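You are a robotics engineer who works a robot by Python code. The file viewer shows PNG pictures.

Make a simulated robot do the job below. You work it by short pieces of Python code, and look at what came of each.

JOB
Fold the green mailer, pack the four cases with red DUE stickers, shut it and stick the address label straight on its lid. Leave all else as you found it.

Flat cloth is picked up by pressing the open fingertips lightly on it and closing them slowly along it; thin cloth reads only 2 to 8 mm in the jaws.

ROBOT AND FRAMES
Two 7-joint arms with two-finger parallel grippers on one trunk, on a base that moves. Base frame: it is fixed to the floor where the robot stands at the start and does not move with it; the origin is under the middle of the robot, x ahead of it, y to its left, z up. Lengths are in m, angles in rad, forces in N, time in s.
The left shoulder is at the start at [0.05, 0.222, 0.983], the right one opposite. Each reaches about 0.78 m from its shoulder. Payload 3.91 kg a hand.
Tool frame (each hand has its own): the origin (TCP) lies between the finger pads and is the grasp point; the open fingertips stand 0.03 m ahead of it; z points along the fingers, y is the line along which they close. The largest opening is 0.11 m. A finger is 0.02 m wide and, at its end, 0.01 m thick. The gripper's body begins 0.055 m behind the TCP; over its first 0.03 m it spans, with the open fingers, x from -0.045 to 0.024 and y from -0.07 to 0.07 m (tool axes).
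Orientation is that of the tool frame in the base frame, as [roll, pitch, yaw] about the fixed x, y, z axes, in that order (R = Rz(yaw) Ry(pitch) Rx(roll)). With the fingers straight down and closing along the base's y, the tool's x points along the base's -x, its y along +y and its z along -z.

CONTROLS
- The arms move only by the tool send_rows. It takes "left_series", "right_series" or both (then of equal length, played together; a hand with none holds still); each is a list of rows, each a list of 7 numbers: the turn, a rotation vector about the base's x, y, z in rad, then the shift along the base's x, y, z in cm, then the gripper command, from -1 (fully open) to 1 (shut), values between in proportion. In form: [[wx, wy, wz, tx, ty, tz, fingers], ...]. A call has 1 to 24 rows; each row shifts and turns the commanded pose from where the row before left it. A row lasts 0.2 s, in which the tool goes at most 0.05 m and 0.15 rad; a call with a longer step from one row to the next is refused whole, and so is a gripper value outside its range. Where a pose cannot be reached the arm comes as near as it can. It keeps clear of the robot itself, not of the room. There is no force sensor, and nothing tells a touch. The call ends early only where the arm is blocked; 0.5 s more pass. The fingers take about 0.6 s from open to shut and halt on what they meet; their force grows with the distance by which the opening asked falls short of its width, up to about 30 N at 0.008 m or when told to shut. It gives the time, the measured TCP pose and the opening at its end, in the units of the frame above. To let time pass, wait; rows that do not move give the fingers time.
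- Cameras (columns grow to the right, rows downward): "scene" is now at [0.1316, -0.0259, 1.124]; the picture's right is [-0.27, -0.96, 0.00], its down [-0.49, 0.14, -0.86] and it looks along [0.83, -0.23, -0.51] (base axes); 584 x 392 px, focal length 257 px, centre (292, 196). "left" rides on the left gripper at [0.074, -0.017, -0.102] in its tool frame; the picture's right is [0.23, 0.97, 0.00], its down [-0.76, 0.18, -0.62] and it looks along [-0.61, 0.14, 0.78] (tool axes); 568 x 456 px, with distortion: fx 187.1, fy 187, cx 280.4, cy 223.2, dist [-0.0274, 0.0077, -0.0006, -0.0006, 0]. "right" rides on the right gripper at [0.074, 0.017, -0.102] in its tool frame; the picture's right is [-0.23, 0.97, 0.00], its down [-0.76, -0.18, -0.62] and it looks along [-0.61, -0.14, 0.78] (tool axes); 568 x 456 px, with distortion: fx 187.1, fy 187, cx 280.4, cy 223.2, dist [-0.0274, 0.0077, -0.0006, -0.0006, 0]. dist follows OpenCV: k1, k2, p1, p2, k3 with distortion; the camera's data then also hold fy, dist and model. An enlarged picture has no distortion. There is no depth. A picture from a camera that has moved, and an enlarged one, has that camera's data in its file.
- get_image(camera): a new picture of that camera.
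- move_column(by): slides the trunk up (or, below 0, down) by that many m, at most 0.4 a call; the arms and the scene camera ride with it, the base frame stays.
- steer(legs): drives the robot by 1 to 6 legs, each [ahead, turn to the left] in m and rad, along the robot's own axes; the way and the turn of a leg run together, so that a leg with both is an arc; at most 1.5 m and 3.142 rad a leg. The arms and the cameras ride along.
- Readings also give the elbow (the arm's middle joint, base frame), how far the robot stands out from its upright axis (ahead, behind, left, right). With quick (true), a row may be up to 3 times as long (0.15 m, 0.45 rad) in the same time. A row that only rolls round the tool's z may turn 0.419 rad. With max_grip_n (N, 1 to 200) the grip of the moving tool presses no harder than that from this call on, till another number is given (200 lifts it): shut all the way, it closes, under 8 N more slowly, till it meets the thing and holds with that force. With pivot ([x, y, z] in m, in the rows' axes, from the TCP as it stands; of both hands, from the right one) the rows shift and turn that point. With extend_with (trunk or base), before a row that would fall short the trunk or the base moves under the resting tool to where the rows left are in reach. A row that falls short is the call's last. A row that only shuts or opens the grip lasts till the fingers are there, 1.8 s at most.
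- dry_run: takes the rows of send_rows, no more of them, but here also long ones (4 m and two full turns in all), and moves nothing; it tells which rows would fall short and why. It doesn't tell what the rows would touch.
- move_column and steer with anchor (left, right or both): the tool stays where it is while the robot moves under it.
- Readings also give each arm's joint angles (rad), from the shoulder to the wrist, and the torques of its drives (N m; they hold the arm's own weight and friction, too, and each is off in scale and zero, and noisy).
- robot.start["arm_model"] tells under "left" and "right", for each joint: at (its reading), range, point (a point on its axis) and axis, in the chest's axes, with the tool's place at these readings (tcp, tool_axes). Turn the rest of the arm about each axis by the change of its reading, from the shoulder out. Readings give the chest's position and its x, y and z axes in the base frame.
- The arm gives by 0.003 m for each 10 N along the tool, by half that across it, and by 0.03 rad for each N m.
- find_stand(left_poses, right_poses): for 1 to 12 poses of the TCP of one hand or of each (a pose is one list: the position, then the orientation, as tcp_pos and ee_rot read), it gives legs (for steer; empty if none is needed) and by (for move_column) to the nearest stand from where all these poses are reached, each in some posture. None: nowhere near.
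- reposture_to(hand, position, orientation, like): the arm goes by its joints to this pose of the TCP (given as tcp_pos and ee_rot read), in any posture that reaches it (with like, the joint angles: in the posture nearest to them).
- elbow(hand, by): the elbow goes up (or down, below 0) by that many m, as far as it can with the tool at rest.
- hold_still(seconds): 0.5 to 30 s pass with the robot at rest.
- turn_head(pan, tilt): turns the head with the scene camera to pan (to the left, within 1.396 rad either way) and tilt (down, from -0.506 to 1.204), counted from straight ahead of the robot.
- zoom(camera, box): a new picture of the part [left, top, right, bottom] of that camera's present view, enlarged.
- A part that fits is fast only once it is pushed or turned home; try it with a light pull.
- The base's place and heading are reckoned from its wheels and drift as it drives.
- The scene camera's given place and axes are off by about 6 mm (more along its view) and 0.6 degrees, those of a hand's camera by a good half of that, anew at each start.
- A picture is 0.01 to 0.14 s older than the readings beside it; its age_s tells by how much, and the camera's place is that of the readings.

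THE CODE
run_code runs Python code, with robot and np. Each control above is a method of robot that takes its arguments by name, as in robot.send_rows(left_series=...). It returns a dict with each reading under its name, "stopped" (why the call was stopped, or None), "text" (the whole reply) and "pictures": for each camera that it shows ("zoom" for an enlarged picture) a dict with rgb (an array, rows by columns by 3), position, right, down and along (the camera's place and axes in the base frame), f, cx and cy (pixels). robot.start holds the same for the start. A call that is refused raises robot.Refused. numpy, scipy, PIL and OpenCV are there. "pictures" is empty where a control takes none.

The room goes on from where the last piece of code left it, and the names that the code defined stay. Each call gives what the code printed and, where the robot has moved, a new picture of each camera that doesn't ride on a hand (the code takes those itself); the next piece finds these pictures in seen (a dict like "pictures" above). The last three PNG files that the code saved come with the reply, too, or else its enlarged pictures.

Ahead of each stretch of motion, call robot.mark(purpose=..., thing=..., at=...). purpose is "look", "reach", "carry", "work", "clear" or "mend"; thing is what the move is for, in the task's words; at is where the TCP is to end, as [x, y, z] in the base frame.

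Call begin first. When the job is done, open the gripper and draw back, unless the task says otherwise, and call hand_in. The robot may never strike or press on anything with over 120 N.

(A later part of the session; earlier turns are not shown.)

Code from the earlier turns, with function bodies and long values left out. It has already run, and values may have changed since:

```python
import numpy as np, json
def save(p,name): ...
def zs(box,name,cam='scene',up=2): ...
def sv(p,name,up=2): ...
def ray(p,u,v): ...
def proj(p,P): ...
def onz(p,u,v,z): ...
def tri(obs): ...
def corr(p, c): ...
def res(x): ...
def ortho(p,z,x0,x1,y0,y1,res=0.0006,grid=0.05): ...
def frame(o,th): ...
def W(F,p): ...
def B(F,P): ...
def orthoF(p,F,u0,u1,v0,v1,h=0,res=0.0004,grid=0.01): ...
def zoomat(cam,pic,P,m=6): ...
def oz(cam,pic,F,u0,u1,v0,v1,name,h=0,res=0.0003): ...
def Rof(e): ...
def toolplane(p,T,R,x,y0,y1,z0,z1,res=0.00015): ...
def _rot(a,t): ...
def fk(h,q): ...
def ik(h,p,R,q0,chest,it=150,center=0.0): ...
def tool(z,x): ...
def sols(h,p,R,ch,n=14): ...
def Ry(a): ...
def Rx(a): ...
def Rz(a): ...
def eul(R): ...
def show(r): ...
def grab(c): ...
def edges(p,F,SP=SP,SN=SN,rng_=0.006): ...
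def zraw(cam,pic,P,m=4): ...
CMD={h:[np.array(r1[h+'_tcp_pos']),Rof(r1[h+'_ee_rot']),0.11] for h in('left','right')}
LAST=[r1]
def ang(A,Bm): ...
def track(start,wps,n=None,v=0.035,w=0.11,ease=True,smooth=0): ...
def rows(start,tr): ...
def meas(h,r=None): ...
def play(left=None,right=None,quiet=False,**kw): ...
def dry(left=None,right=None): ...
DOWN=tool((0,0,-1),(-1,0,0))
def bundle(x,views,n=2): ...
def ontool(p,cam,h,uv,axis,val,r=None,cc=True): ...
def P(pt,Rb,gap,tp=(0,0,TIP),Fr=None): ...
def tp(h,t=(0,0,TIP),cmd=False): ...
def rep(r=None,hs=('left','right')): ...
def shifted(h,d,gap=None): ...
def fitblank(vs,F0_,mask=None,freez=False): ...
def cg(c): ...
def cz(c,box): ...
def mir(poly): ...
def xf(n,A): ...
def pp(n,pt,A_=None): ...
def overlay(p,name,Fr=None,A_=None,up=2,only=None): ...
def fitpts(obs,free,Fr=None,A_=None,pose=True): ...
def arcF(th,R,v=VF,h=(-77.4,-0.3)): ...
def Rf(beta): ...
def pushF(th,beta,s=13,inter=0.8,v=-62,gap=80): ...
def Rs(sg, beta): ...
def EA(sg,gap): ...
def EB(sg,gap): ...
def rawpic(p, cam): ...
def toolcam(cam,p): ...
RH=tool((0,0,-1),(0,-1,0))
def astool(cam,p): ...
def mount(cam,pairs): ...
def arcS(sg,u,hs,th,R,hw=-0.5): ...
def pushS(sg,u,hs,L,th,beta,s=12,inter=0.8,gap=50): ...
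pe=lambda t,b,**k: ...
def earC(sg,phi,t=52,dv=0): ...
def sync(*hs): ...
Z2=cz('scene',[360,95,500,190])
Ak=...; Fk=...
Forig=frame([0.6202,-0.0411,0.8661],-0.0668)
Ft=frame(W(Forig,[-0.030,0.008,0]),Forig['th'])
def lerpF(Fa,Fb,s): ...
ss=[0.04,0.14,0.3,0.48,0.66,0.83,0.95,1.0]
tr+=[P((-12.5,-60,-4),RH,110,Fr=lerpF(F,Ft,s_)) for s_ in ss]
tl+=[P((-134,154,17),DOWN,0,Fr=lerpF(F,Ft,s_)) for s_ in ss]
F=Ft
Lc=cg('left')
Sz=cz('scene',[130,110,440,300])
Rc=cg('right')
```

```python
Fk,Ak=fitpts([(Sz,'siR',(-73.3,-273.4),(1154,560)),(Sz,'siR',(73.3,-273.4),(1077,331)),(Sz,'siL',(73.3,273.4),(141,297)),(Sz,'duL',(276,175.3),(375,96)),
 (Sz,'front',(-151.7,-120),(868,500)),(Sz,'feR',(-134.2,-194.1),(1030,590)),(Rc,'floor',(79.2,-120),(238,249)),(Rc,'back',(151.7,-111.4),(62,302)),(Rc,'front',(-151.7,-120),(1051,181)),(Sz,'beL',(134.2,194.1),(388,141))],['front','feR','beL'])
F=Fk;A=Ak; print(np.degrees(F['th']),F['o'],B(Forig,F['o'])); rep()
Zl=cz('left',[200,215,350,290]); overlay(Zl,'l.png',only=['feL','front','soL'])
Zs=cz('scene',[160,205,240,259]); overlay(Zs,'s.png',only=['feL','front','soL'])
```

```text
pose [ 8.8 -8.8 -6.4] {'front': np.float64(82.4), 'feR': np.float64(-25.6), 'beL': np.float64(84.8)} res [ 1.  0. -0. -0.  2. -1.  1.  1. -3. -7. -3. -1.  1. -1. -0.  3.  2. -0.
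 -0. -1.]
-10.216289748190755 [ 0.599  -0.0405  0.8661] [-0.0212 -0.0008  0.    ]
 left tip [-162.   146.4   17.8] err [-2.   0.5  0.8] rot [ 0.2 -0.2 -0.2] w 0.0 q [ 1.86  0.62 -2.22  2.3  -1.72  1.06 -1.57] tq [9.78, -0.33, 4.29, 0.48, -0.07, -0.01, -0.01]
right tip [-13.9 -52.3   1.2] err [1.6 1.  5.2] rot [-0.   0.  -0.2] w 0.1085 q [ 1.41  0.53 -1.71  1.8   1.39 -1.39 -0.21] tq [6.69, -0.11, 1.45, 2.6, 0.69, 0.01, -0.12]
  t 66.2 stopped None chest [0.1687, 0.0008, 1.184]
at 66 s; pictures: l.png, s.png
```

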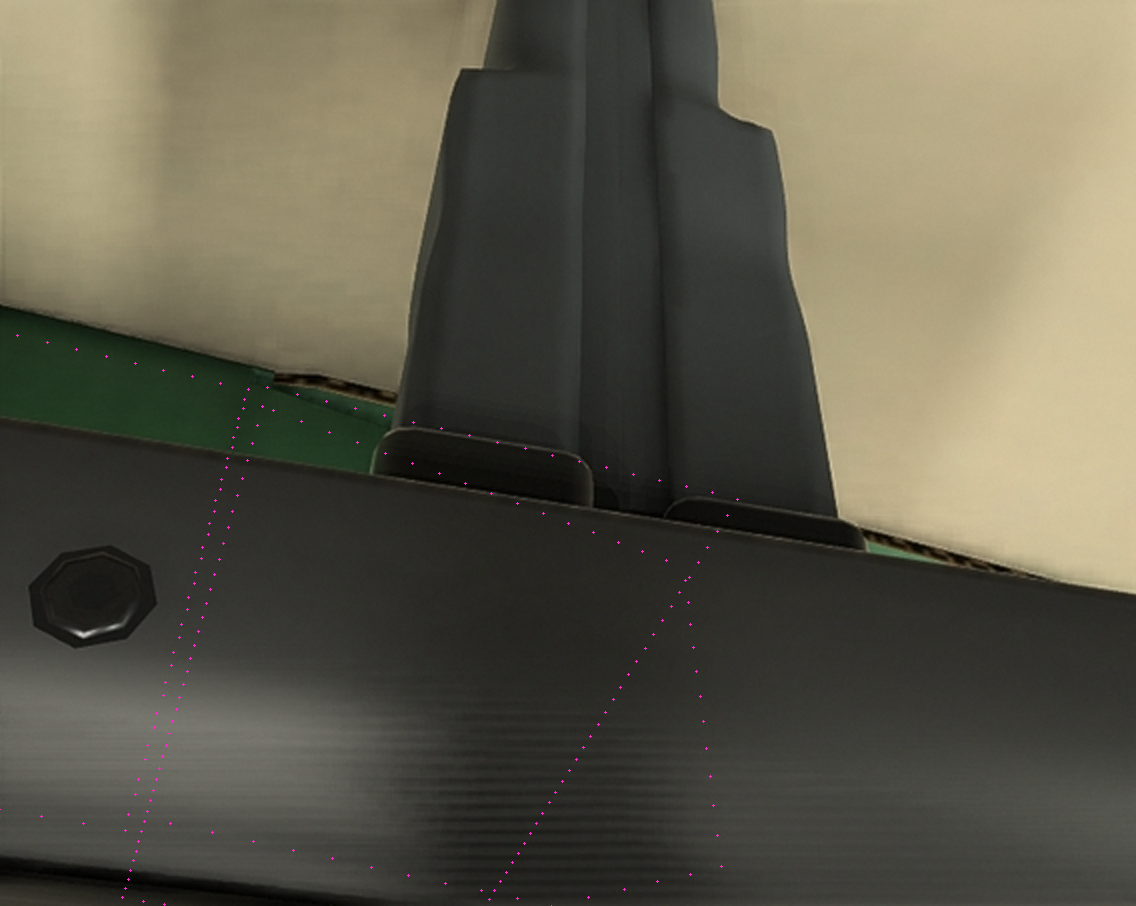

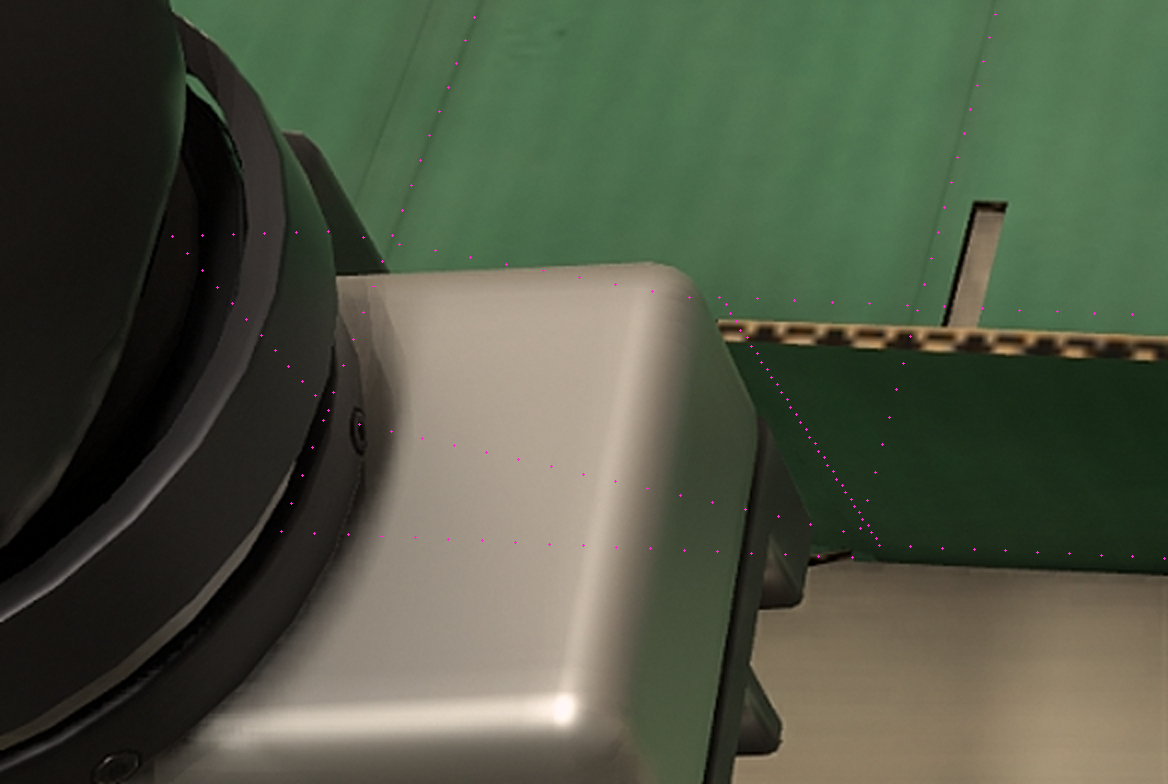

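```python
def earC(sg,phi,t=52,dv=0,hu=-83):
    f=np.radians(phi); d=np.array([np.sin(f),np.cos(f)]); n=np.array([-np.cos(f),np.sin(f)])
    c=np.array([hu,120+dv])+t*d+n*(1.3+10*abs(n[0])+14*abs(n[1])); return (c[0],sg*c[1],16)
tl=track(CMD['left'],[P((-105,170,16),DOWN,0)],n=3)+[P(earC(1,f,dv=1.5),DOWN,0) for f in(4,17,30,42)]
robot.mark(purpose='work',thing='fold the left front ear of the mailer in',at=tl[-1][0].tolist())
play(tl,[shifted('right',(0,0,-1.5)),shifted('right',(0,0,-3))])
Lc=cg('left'); sv(Lc,'l.png',1.5); Sz=cz('scene',[130,110,440,300]); overlay(Sz,'s.png',A_={**A,'feL':45})
```

```text
left tip [-64.2 174.2  16.3] err [-2.6  2.   0.3] rot [-0.  -0.1  0.2] w 0.0 q [ 1.84  0.59 -2.19  1.92 -1.51  1.06 -2.07] tq [10.97, -0.42, 5.57, -1.3, -0.14, -0.23, -0.05]
right tip [-14.1 -52.3   1.2] err [1.4 1.  8.2] rot [-0.   0.  -0.2] w 0.1085 q [ 1.42  0.53 -1.71  1.8   1.39 -1.39 -0.21] tq [5.34, 0.3, 0.91, 1.9, 0.54, 0.28, -0.16]
  t 68.0 stopped None chest [0.1679, 0.0006, 1.1804]
at 68 s; pictures: scene, l.png, s.png
```

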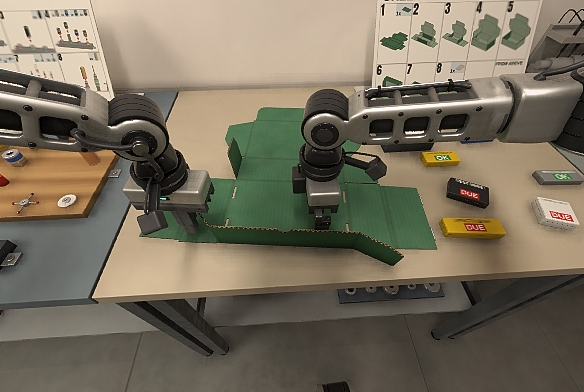

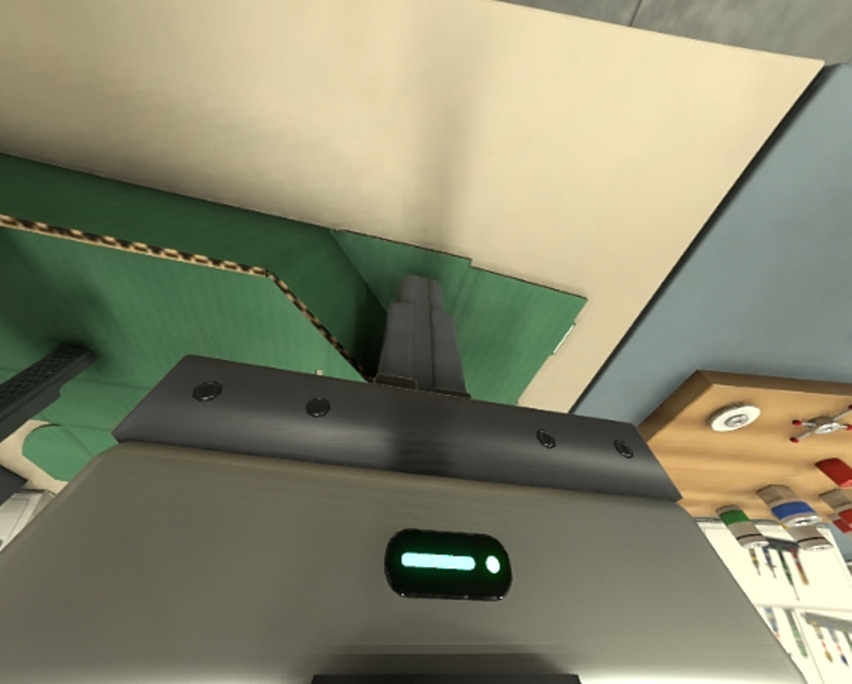

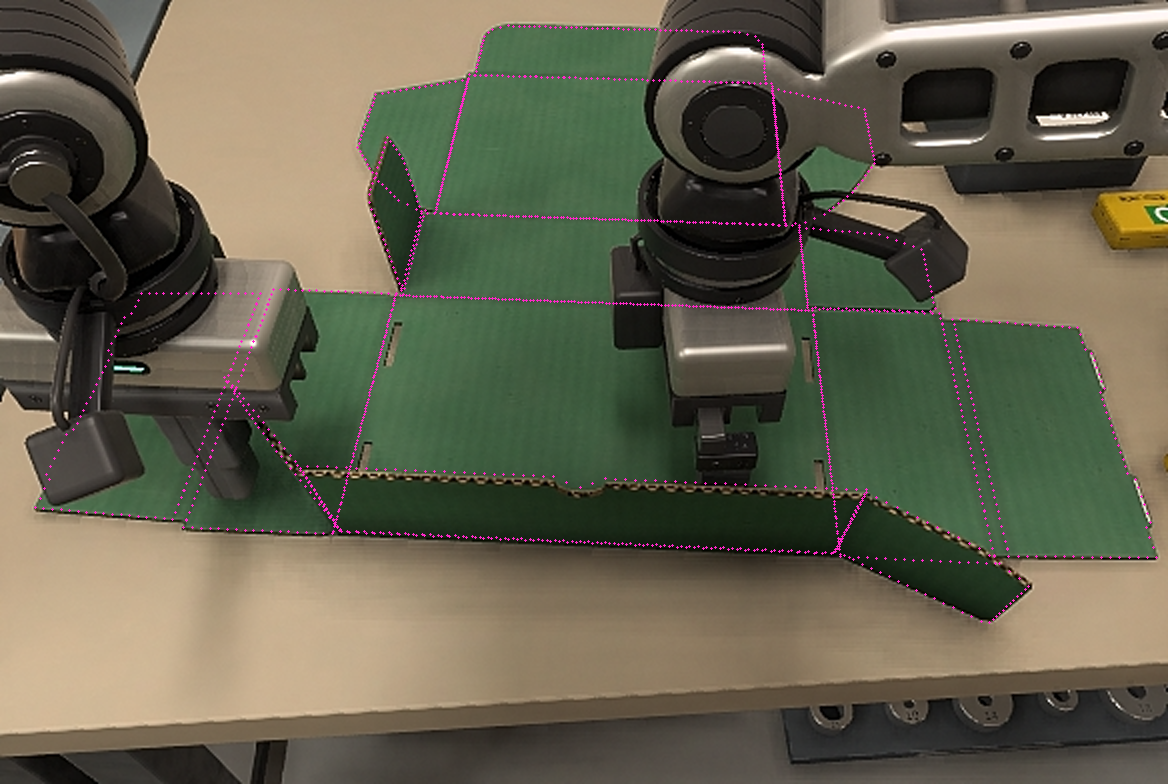

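```python
tl=[P(earC(1,f,dv=1.5),DOWN,0) for f in(54,72,93,115,136,154,167,173,174,174,174,174,174,166,150)]
tl+=[P(earC(1,133,t=60),DOWN,0),P(earC(1,121,t=77),DOWN,0),P((-8,62,16),DOWN,4)]
play(left=tl,quiet=True)
RP=Ry(-7)@DOWN
tl=[P((-25,62,12),Ry(-3)@DOWN,26),P((-48,67,7),Ry(-6)@DOWN,44),P((-62,70,3),RP,50),P((-65.5,70,0),RP,50),P((-66,70,-6),RP,50)]
if not LAST[0]['stopped']: play(left=tl)
Lc=cg('left'); sv(Lc,'l.png',2); Sz=cz('scene',[130,110,440,300]); overlay(Sz,'s.png',A_={**A,'feL':88})
```

```text
left tip [-67.9  70.5   1.5] err [-2.1  0.6  7.5] rot [-0.  -0.6  0.2] w 0.0497 q [ 1.8   0.28 -2.17  1.94 -1.7   0.98 -1.64] tq [5.85, -1.86, 1.45, 1.29, 0.64, -0.46, -0.04]
right tip [-13.5 -51.9   0.1] err [2.1 1.3 7.1] rot [0.1 0.  0.1] w 0.1086 q [ 1.41  0.53 -1.71  1.8   1.38 -1.39 -0.21] tq [5.63, -0.07, 0.96, 0.85, 0.24, 0.25, -0.06]
  t 73.7 stopped None chest [0.1673, -0.0006, 1.1842]
at 74 s; pictures: scene, l.png, s.png
```

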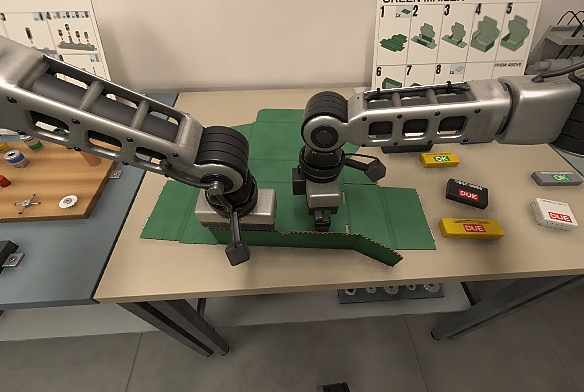

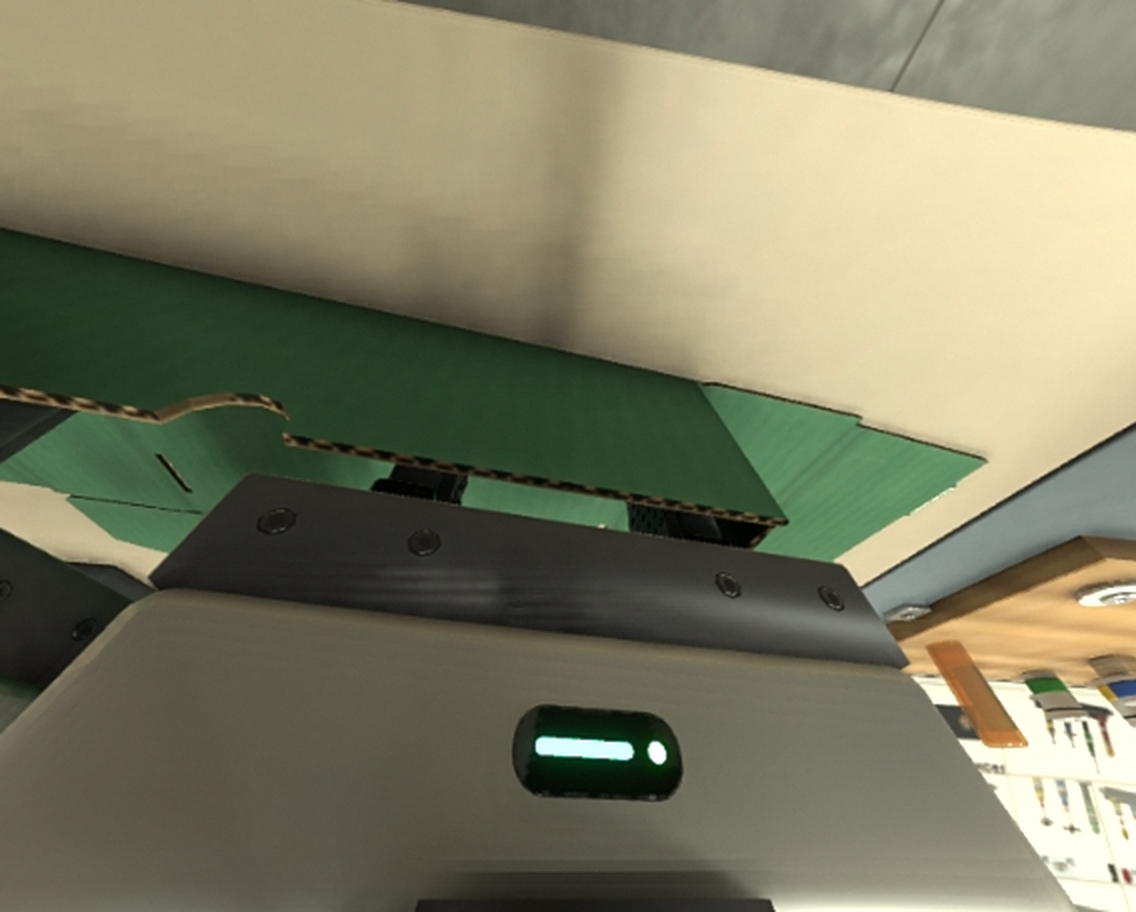

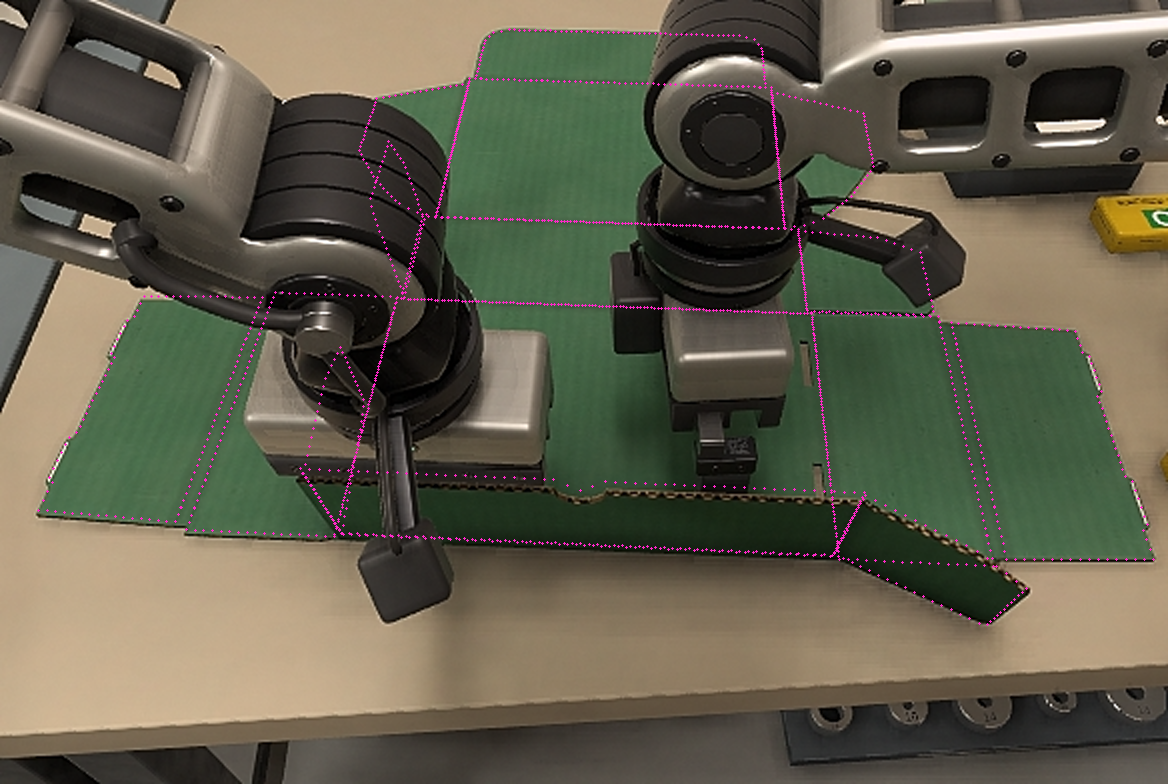

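```python
RR=Rs(-1,10)
tr=[P((-12,-53,4),RH,104)]
tr+=track(tr[-1],[P((-8,-62,45),RH,70),P((-20,-90,88),Rz(-18)@RH,30),P((-80,-135,98),Rz(-55)@Ry(-0)@RH,0),P((-128,-153,82),Rz(8)@RR,0),P((-136,-156,45),RR,0),P((-134,-157,16),RR,0)],smooth=1,w=0.125)
print(len(tr))
tr2=[P(earC(-1,f),RR,0) for f in(-24,-13,-3,7,18,30,42)]
dry(right=tr+tr2)
robot.mark(purpose='reach',thing='right front ear of the mailer',at=tr[-1][0].tolist())
play(right=tr)
Rc=cg('right'); sv(Rc,'r0.png',1.5)
robot.mark(purpose='work',thing='fold the right front ear of the mailer in',at=tr2[-1][0].tolist())
play(right=tr2[:5])
Rc=cg('right'); overlay(Rc,'r.png',A_={**A,'feR':20},only=['feR','front','soR']); Sz=cz('scene',[130,110,440,300]); overlay(Sz,'s.png',A_={**A,'feL':88,'feR':20})
```

```text
17
every row is in reach
 left tip [-67.8  70.5   1.5] err [-2.   0.5  7.5] rot [-0.  -0.3  0.2] w 0.0497 q [ 1.8   0.28 -2.17  1.94 -1.69  0.99 -1.65] tq [6.21, -1.58, 1.89, 0.23, 0.19, -0.51, -0.05]
right tip [-134.2 -153.7   17.4] err [-0.3  3.3  1.4] rot [ 0.  -0.2  0.2] w 0.0003 q [ 1.3   1.12 -1.7   2.46  1.22 -1.26  1.55] tq [5.99, 2.58, 2.57, 2.46, -0.03, 0.04, -0.16]
  t 77.5 stopped None chest [0.1669, 0.0014, 1.1815]
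 left tip [-67.8  70.5   1.5] err [-2.   0.5  7.5] rot [ 0.1 -0.3  0.2] w 0.0497 q [ 1.8   0.28 -2.17  1.94 -1.69  0.99 -1.65] tq [6.18, -1.0, 1.99, 0.47, 0.23, -0.55, -0.03]
right tip [ -81.5 -172.9   16.2] err [-0.2  1.2  0.2] rot [ 0.  -0.2  0.2] w 0.0003 q [ 1.33  1.15 -1.66  2.29  1.33 -1.24  1.33] tq [7.38, 2.16, 3.46, 1.86, 0.02, -0.1, -0.05]
  t 78.9 stopped None chest [0.1668, 0.0014, 1.1815]
at 79 s; pictures: scene, r0.png, r.png, s.png
```

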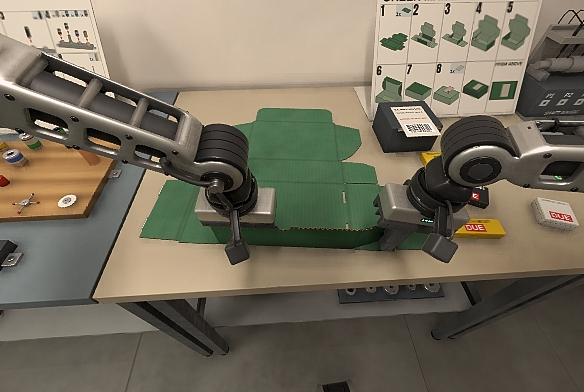

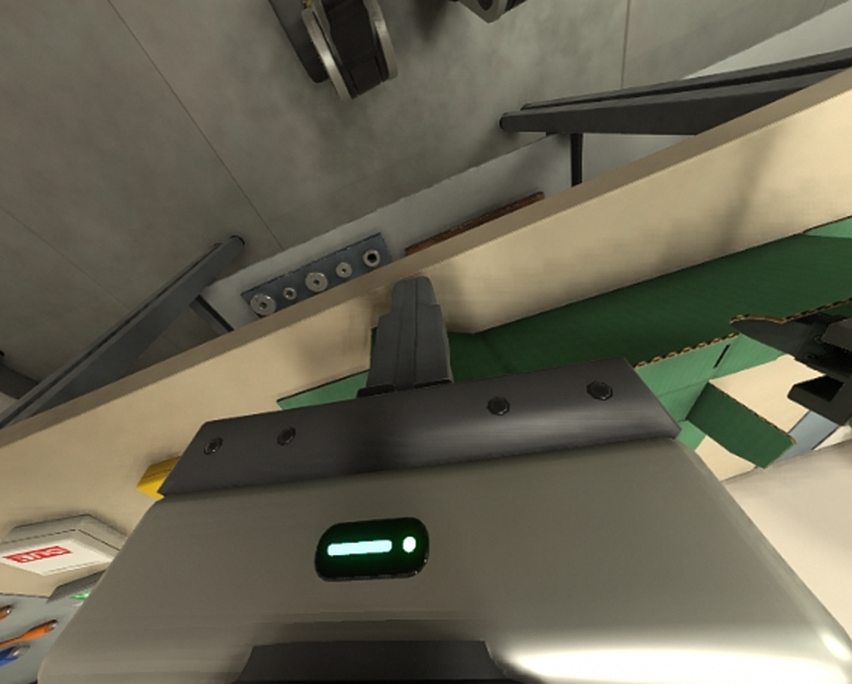

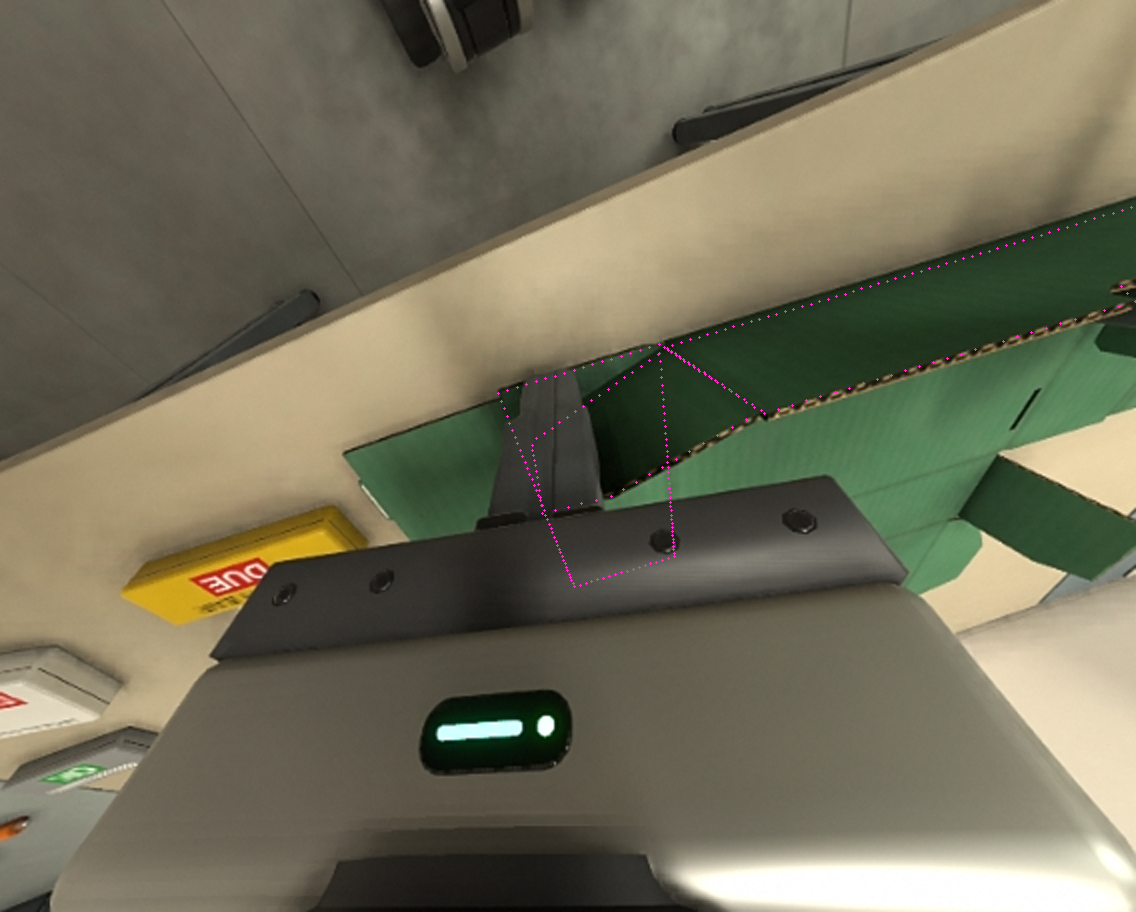

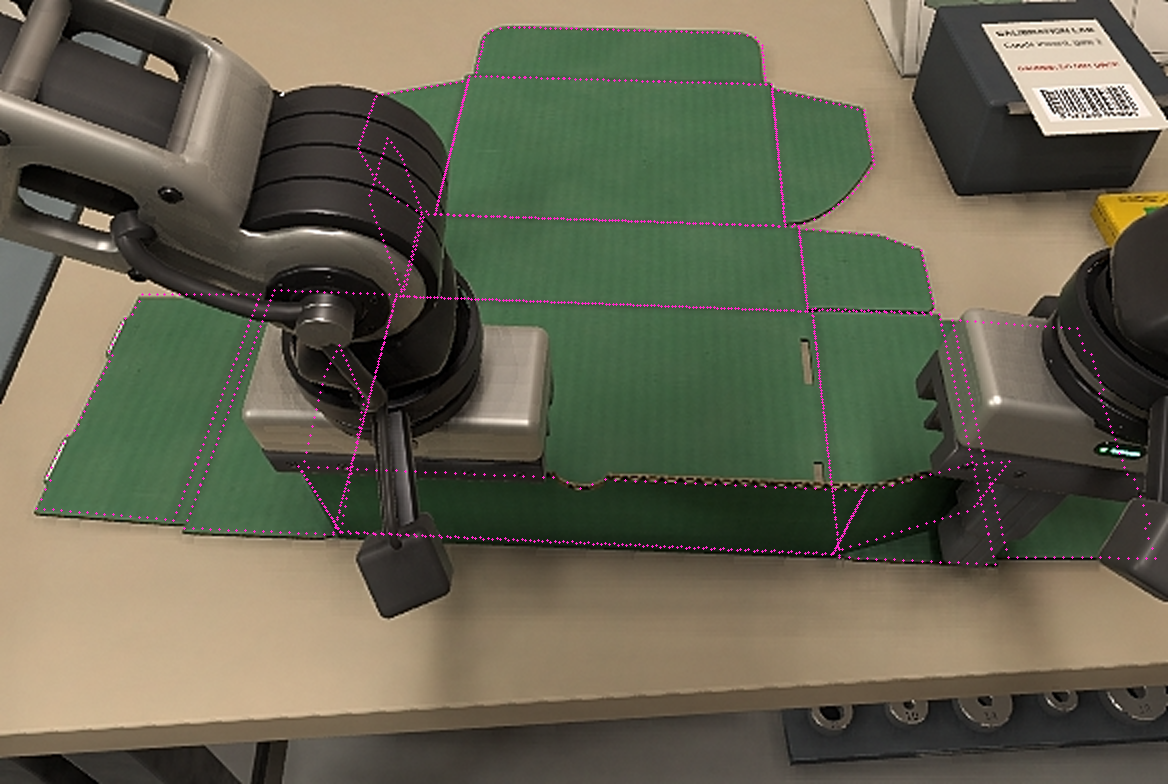

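```python
tr=[P(earC(-1,f),RR,0) for f in(30,48,70,93,115,136,154,167,173,174,174,174,174,174,166,150)]
tr+=[P(earC(-1,133,t=60),RR,0),P(earC(-1,120,t=77),RR,0),P((8,-72,17),RR,0)]
play(right=tr,quiet=True)
if not LAST[0]['stopped']:
    RsR=Rs(-1,5); G=60; E_=EA(-1,G)
    tr=track(CMD['right'],[P((45,-100,20),Rs(-1,8),20),P((108,-204,11),RsR,G,E_)],n=7,smooth=1)
    tl=[P((-64,69,5),RP,50)]+track(P((-64,69,5),RP,50),[P((-30,55,12),Ry(-4)@DOWN,46),P((20,43,8),DOWN,40),P((22,42,0),DOWN,40)],n=5)+[P((22,42,-8),DOWN,40)]
    robot.mark(purpose='reach',thing='right back ear of the mailer',at=tr[-1][0].tolist())
    play(tl,tr)
Rc=cg('right'); sv(Rc,'r.png'); Lc=cg('left'); sv(Lc,'l.png'); Sz=cz('scene',[130,110,440,300]); overlay(Sz,'s.png',A_={**A,'feL':88,'feR':88,'front':88})
```

```text
left tip [19.5 43.3  1.1] err [-2.5  1.2  9.1] rot [0.1 0.1 0.2] w 0.0401 q [ 1.66  0.1  -2.04  1.38 -1.38  1.14 -2.11] tq [7.13, -1.16, 1.24, -0.66, -0.29, -1.11, 0.0]
right tip [ 108.1 -173.7   13.1] err [ 0.1  0.3 -0.5] rot [ 0.1 -0.1  0.4] w 0.0599 q [ 1.4   0.78 -1.59  1.46  1.52 -1.35  0.86] tq [11.71, 1.37, 4.12, 0.51, 0.16, -0.19, -0.15]
  t 85.9 stopped None chest [0.1656, 0.0011, 1.1818]
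at 86 s; pictures: scene, r.png, l.png, s.png
```

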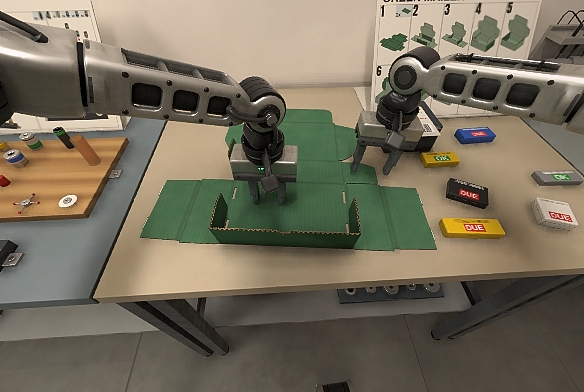

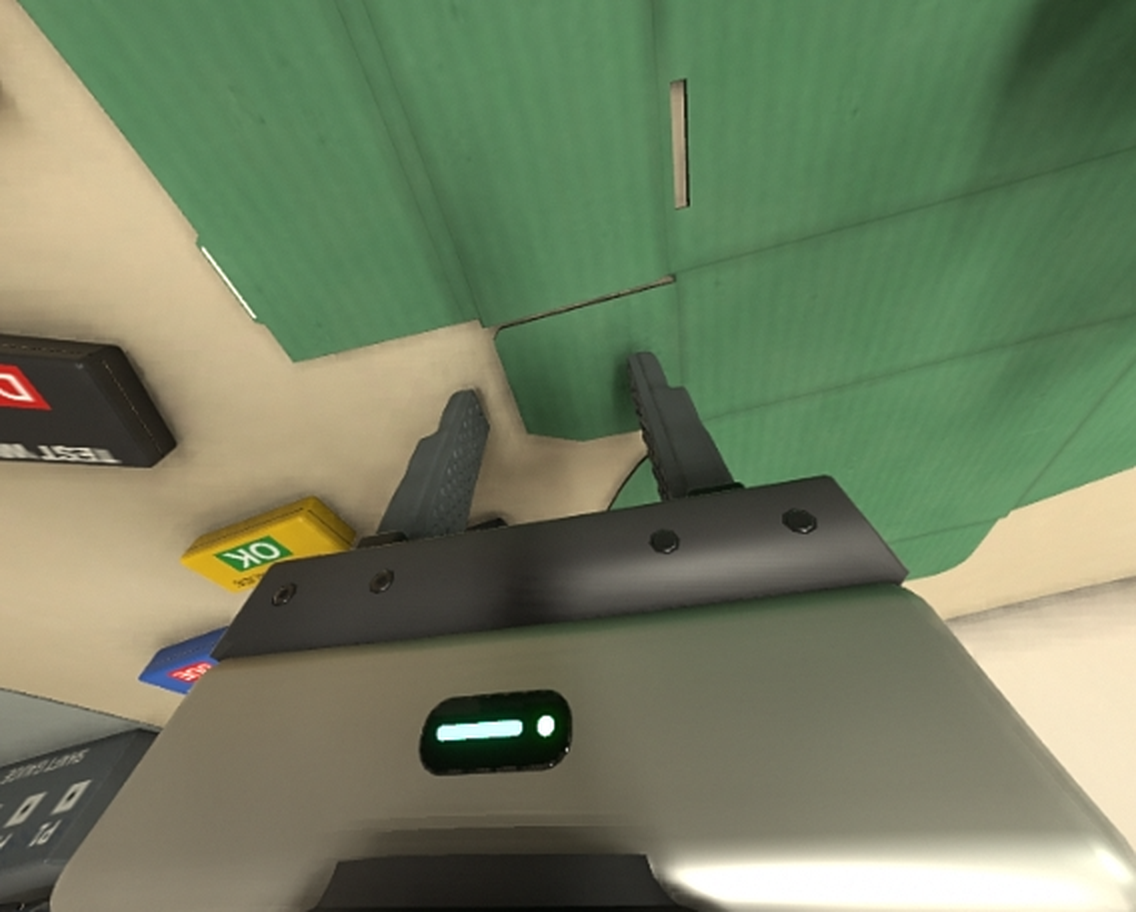

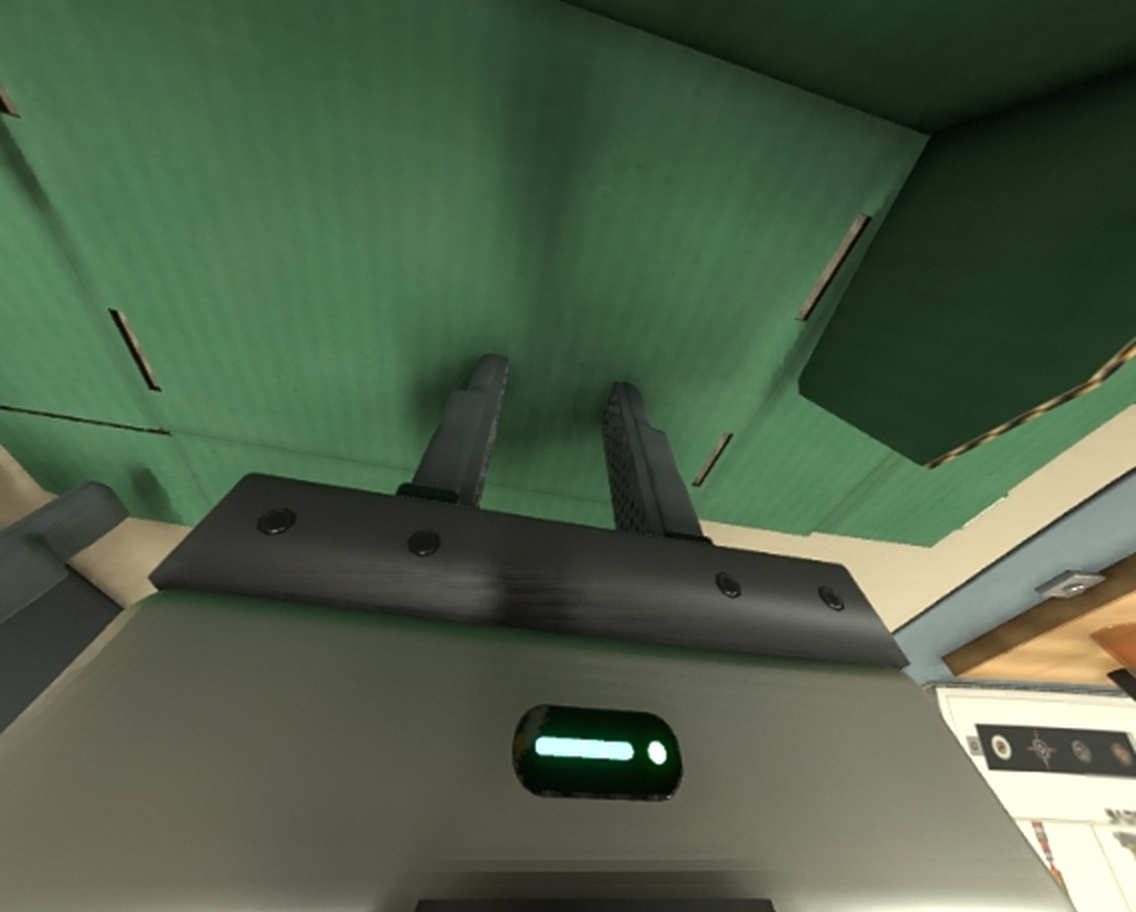

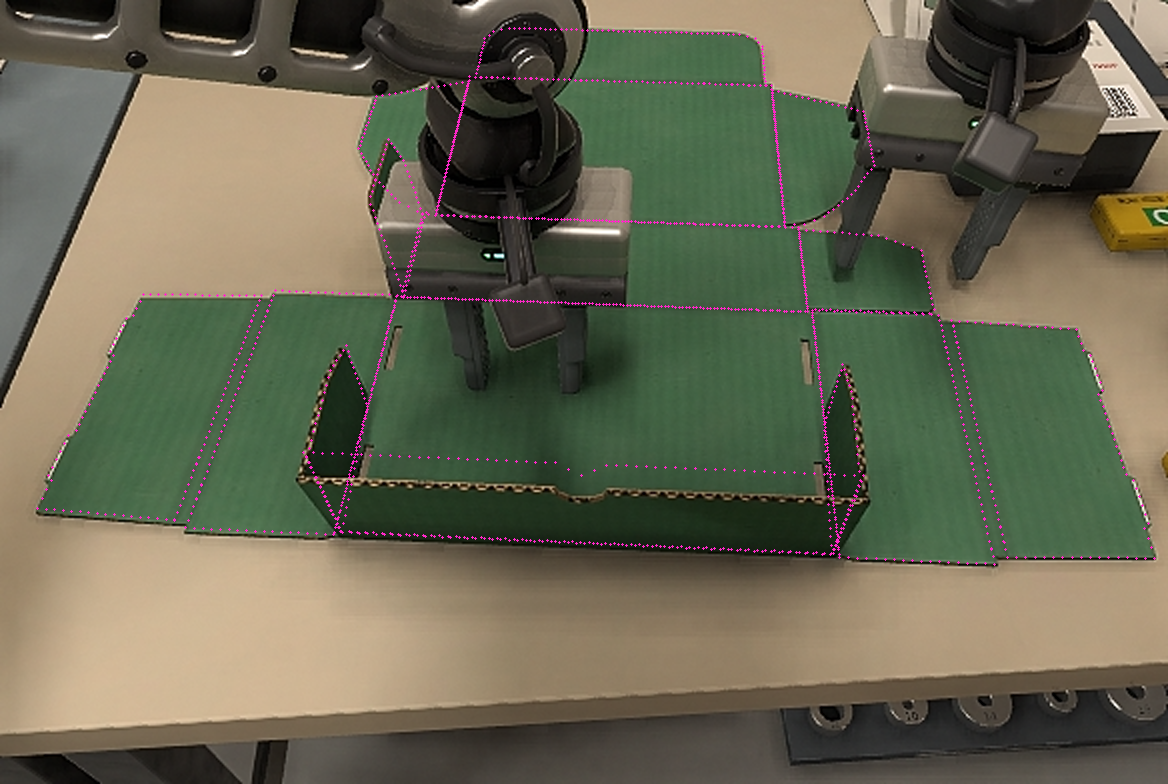

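```python
Fk,Ak=fitpts([(Sz,'siR',(-73.3,-273.4),(1155,558)),(Sz,'siR',(73.3,-273.4),(1077,329)),(Sz,'siL',(73.3,273.4),(141,297)),(Sz,'siL',(-73.3,273.4),(37,513)),
 (Sz,'front',(-151.7,-120),(866,498)),(Sz,'front',(-151.7,120),(302,478)),(Sz,'feR',(-134.2,-194.1),(845,367)),(Sz,'feL',(-134.2,194.1),(345,348)),(Lc,'feL',(-134.2,194.1),(925,464)),
 (Rc,'floor',(79.2,-120),(676,277)),(Rc,'siR',(73.3,-273.4),(294,362)),(Rc,'beR',(134.2,-194.1),(526,433))],['front','feR','feL'],A_={**A,'feL':88,'feR':88,'front':82})
F=Fk;A=Ak
ZF=cz('right',[215,155,295,229]); sv(ZF,'r.png'); print(ZF['rgb'].shape)
```

```text
pose [-2.5 -0.   0.3] {'front': np.float64(80.3), 'feR': np.float64(89.5), 'feL': np.float64(91.0)} res [ 1.  2. -1.  1. -1.  3. -2.  2.  2.  2. -4.  1. -0.  2. -0.  4. -1.  6.
  0. -1. -2.  4.  1.  4.]
(453, 568, 3)
at 86 s; pictures: r.png
```

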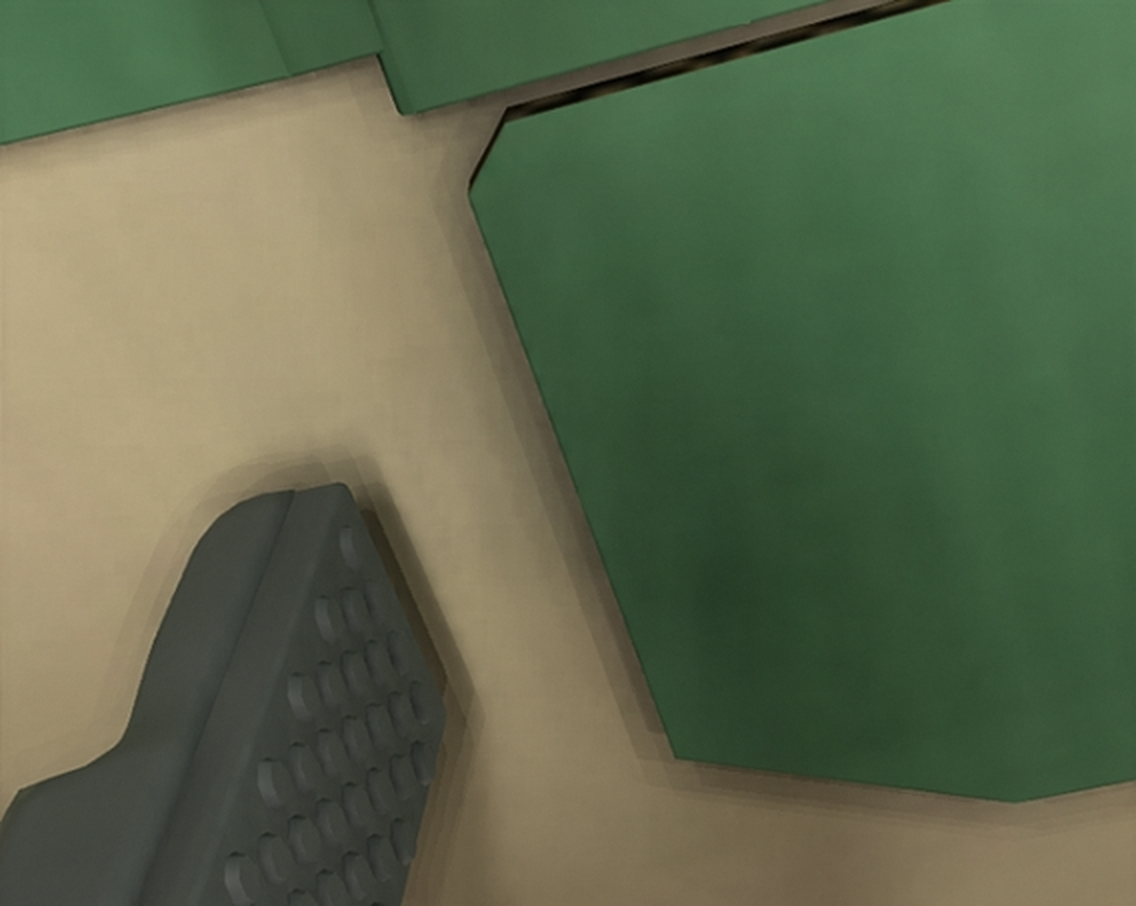

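```python
def gapmeas(h,Zp,sg,gap,corner,edgepts):
    t=(9.5,sg*(gap/2+0.8),26); T,R=meas(h); Pc=T+R@np.array(t)/1000
    seen_=B(F,onz(Zp,corner[0]/2,corner[1]/2,Pc[2]))*1000; off=B(F,Pc)*1000-seen_
    e=np.array([B(F,onz(Zp,u/2,v/2,F['o'][2]))*1000 for u,v in edgepts])
    print('offset',off.round(1),'edge seen',e[:,:2].round(1).tolist(),'edge for hand',(e[:,1].mean()+off[1]).round(1),'E',tp(h,EA(sg,gap)))
    return e[:,1].mean()+off[1]
ev=gapmeas('right',ZF,-1,60,(345,484),[(469,193),(575,490),(675,757)])
```

```text
offset [2.2 0.8 0. ] edge seen [[85.3, -193.4], [108.0, -193.7], [132.5, -193.6]] edge for hand -192.7 E [ 109.6 -204.2   10.4]
at 86 s; pictures: none, as the robot has not moved
```

```python
tr=[P(p_,RsR,G,E_) for p_ in[(108,-202,6),(108,-200,0),(108,-198,-3.6),(108,-194,-3.6),(108,-190,-3.4),(108,-188.2,-3.0)]]
tr+=[P(arcS(-1,108,hs,t,69.6),RsR,G,E_) for t,hs in[(0.5,118.6),(4,118.4),(9,118.1),(15,117.8),(21,117.6),(27,117.5),(33,117.5),(39,117.5)]]
robot.mark(purpose='work',thing='fold the right back ear of the mailer',at=tr[-1][0].tolist())
play(right=tr); print(tp('right',E_))
sv(cz('right',[215,155,295,229]),'r.png',1.2); sv(cz('scene',[320,120,440,200]),'s.png',1.5)
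```

```text
left tip [22.4 43.   1.2] err [-2.3  1.1  9.2] rot [ 0.1 -0.   0.3] w 0.0393 q [ 1.66  0.11 -2.04  1.38 -1.38  1.14 -2.11] tq [7.68, -1.51, 2.08, -0.59, -0.12, -0.73, 0.01]
right tip [ 109.4 -143.6   48.6] err [ 1.3 -1.5  2.7] rot [-0.8 -0.2 -0.2] w 0.0611 q [ 1.46  0.7  -1.58  1.46  1.54 -1.42  0.93] tq [10.87, -2.43, 4.17, 2.31, 1.24, 1.16, -0.04]
  t 89.1 stopped None chest [0.1654, 0.0006, 1.1816]
[ 109.3 -173.5   46.4]
at 89 s; pictures: scene, r.png, s.png
```

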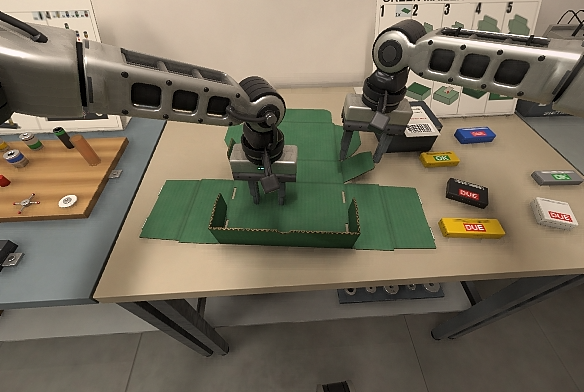

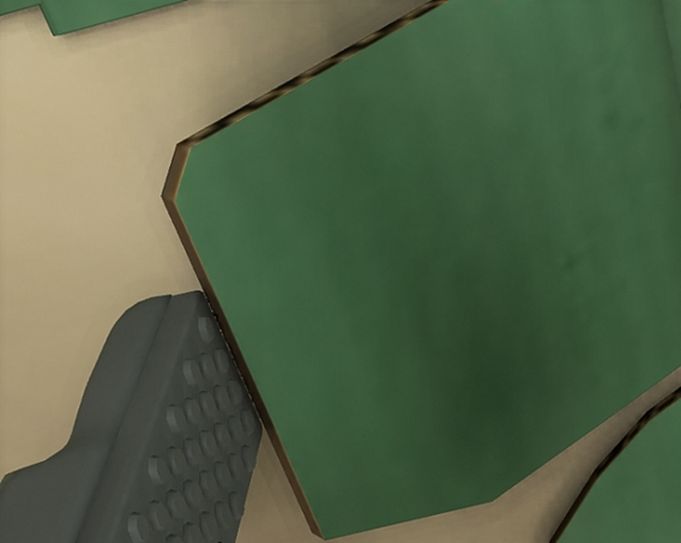

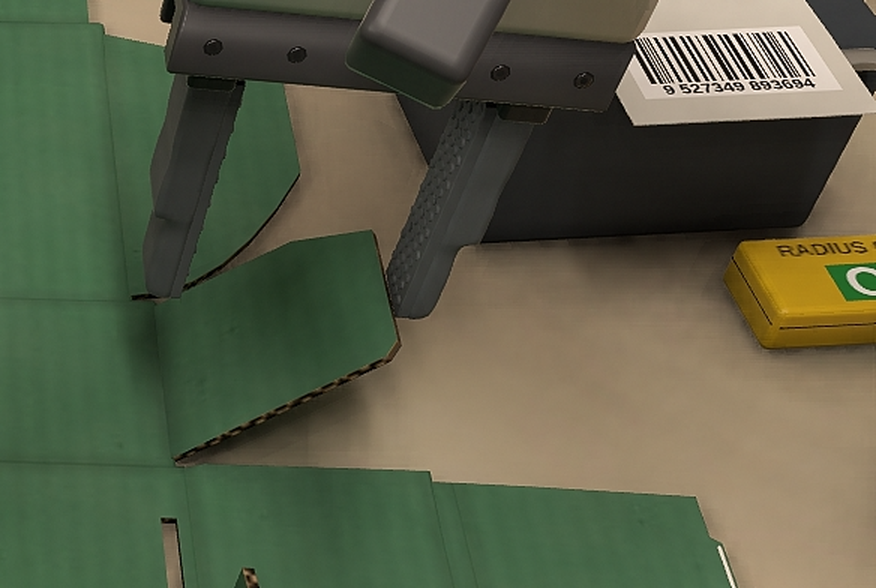

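```python
pe=lambda t,b,**k: pushS(-1,108,117.2,74.1,t,b,**k)
tr=[P((108,-178,47),Rs(-1,7),58,EA(-1,58)),P((108,-190,35),Rs(-1,12),54,EA(-1,54)),P((108,-196,18),Rs(-1,17),50,EA(-1,50)),P((108,-194,6),Rs(-1,21),50,EA(-1,50))]
tr+=[pe(t,b) for t,b in[(15,23),(21,24),(30,25),(42,25),(56,25),(72,25),(90,25),(108,24),(126,23),(143,22),(157,21),(166,20),(169,20),(169,20),(169,20),(169,20),(169,20)]]
play(right=tr)
sv(cz('scene',[250,100,400,200]),'m.png',1.2)
RPIN=Ry(10)@Rs(-1,2); print(RPIN[:,2])
tr=[pe(t,b) for t,b in[(162,19),(147,16),(129,13),(110,9)]]+[P((110,-119,61),Ry(3)@Rs(-1,5),42,EA(-1,42)),P((112,-132,54),Ry(7)@Rs(-1,3),32,EA(-1,32)),P((111,-119.5,42),RPIN,24)]
robot.mark(purpose='reach',thing='right back ear, as the handle for the back wall',at=tr[-1][0].tolist())
play(right=tr)
Rc=cg('right'); sv(Rc,'r.png'); Sz=cz('scene',[130,90,440,280]); overlay(Sz,'s.png',A_={**A,'beR':88})
```

```text
left tip [22.5 43.   1.2] err [-2.2  1.1  9.2] rot [0.1 0.1 0.3] w 0.0394 q [ 1.67  0.1  -2.06  1.38 -1.36  1.13 -2.11] tq [7.23, -1.22, 1.76, -0.96, -0.37, -0.94, -0.02]
right tip [108.2 -31.6  21.8] err [0.1 1.5 1.4] rot [-0.3 -0.1  0.2] w 0.0501 q [ 1.37  0.54 -1.56  1.36  1.62 -1.16  0.94] tq [12.16, 1.8, 3.92, 1.2, 0.18, -0.05, -0.13]
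  t 94.2 stopped None chest [0.1683, 0.0012, 1.1812]
[-0.1735  0.0349 -0.9842]
 left tip [22.6 43.   1.2] err [-2.1  1.1  9.2] rot [0.1 0.1 0.3] w 0.0394 q [ 1.68  0.1  -2.06  1.38 -1.36  1.13 -2.11] tq [6.99, -1.42, 1.47, -1.44, -0.43, -0.94, -0.02]
right tip [ 110.5 -118.3   41.5] err [-0.5  1.4 -0.5] rot [-0.3  0.1  0.2] w 0.0238 q [ 1.49  0.51 -1.64  1.18  1.7  -1.54  0.83] tq [13.51, 1.63, 3.52, 0.44, 0.07, -0.19, -0.06]
  t 96.1 stopped None chest [0.1668, 0.0011, 1.1802]
at 96 s; pictures: scene, m.png, r.png, s.png
```

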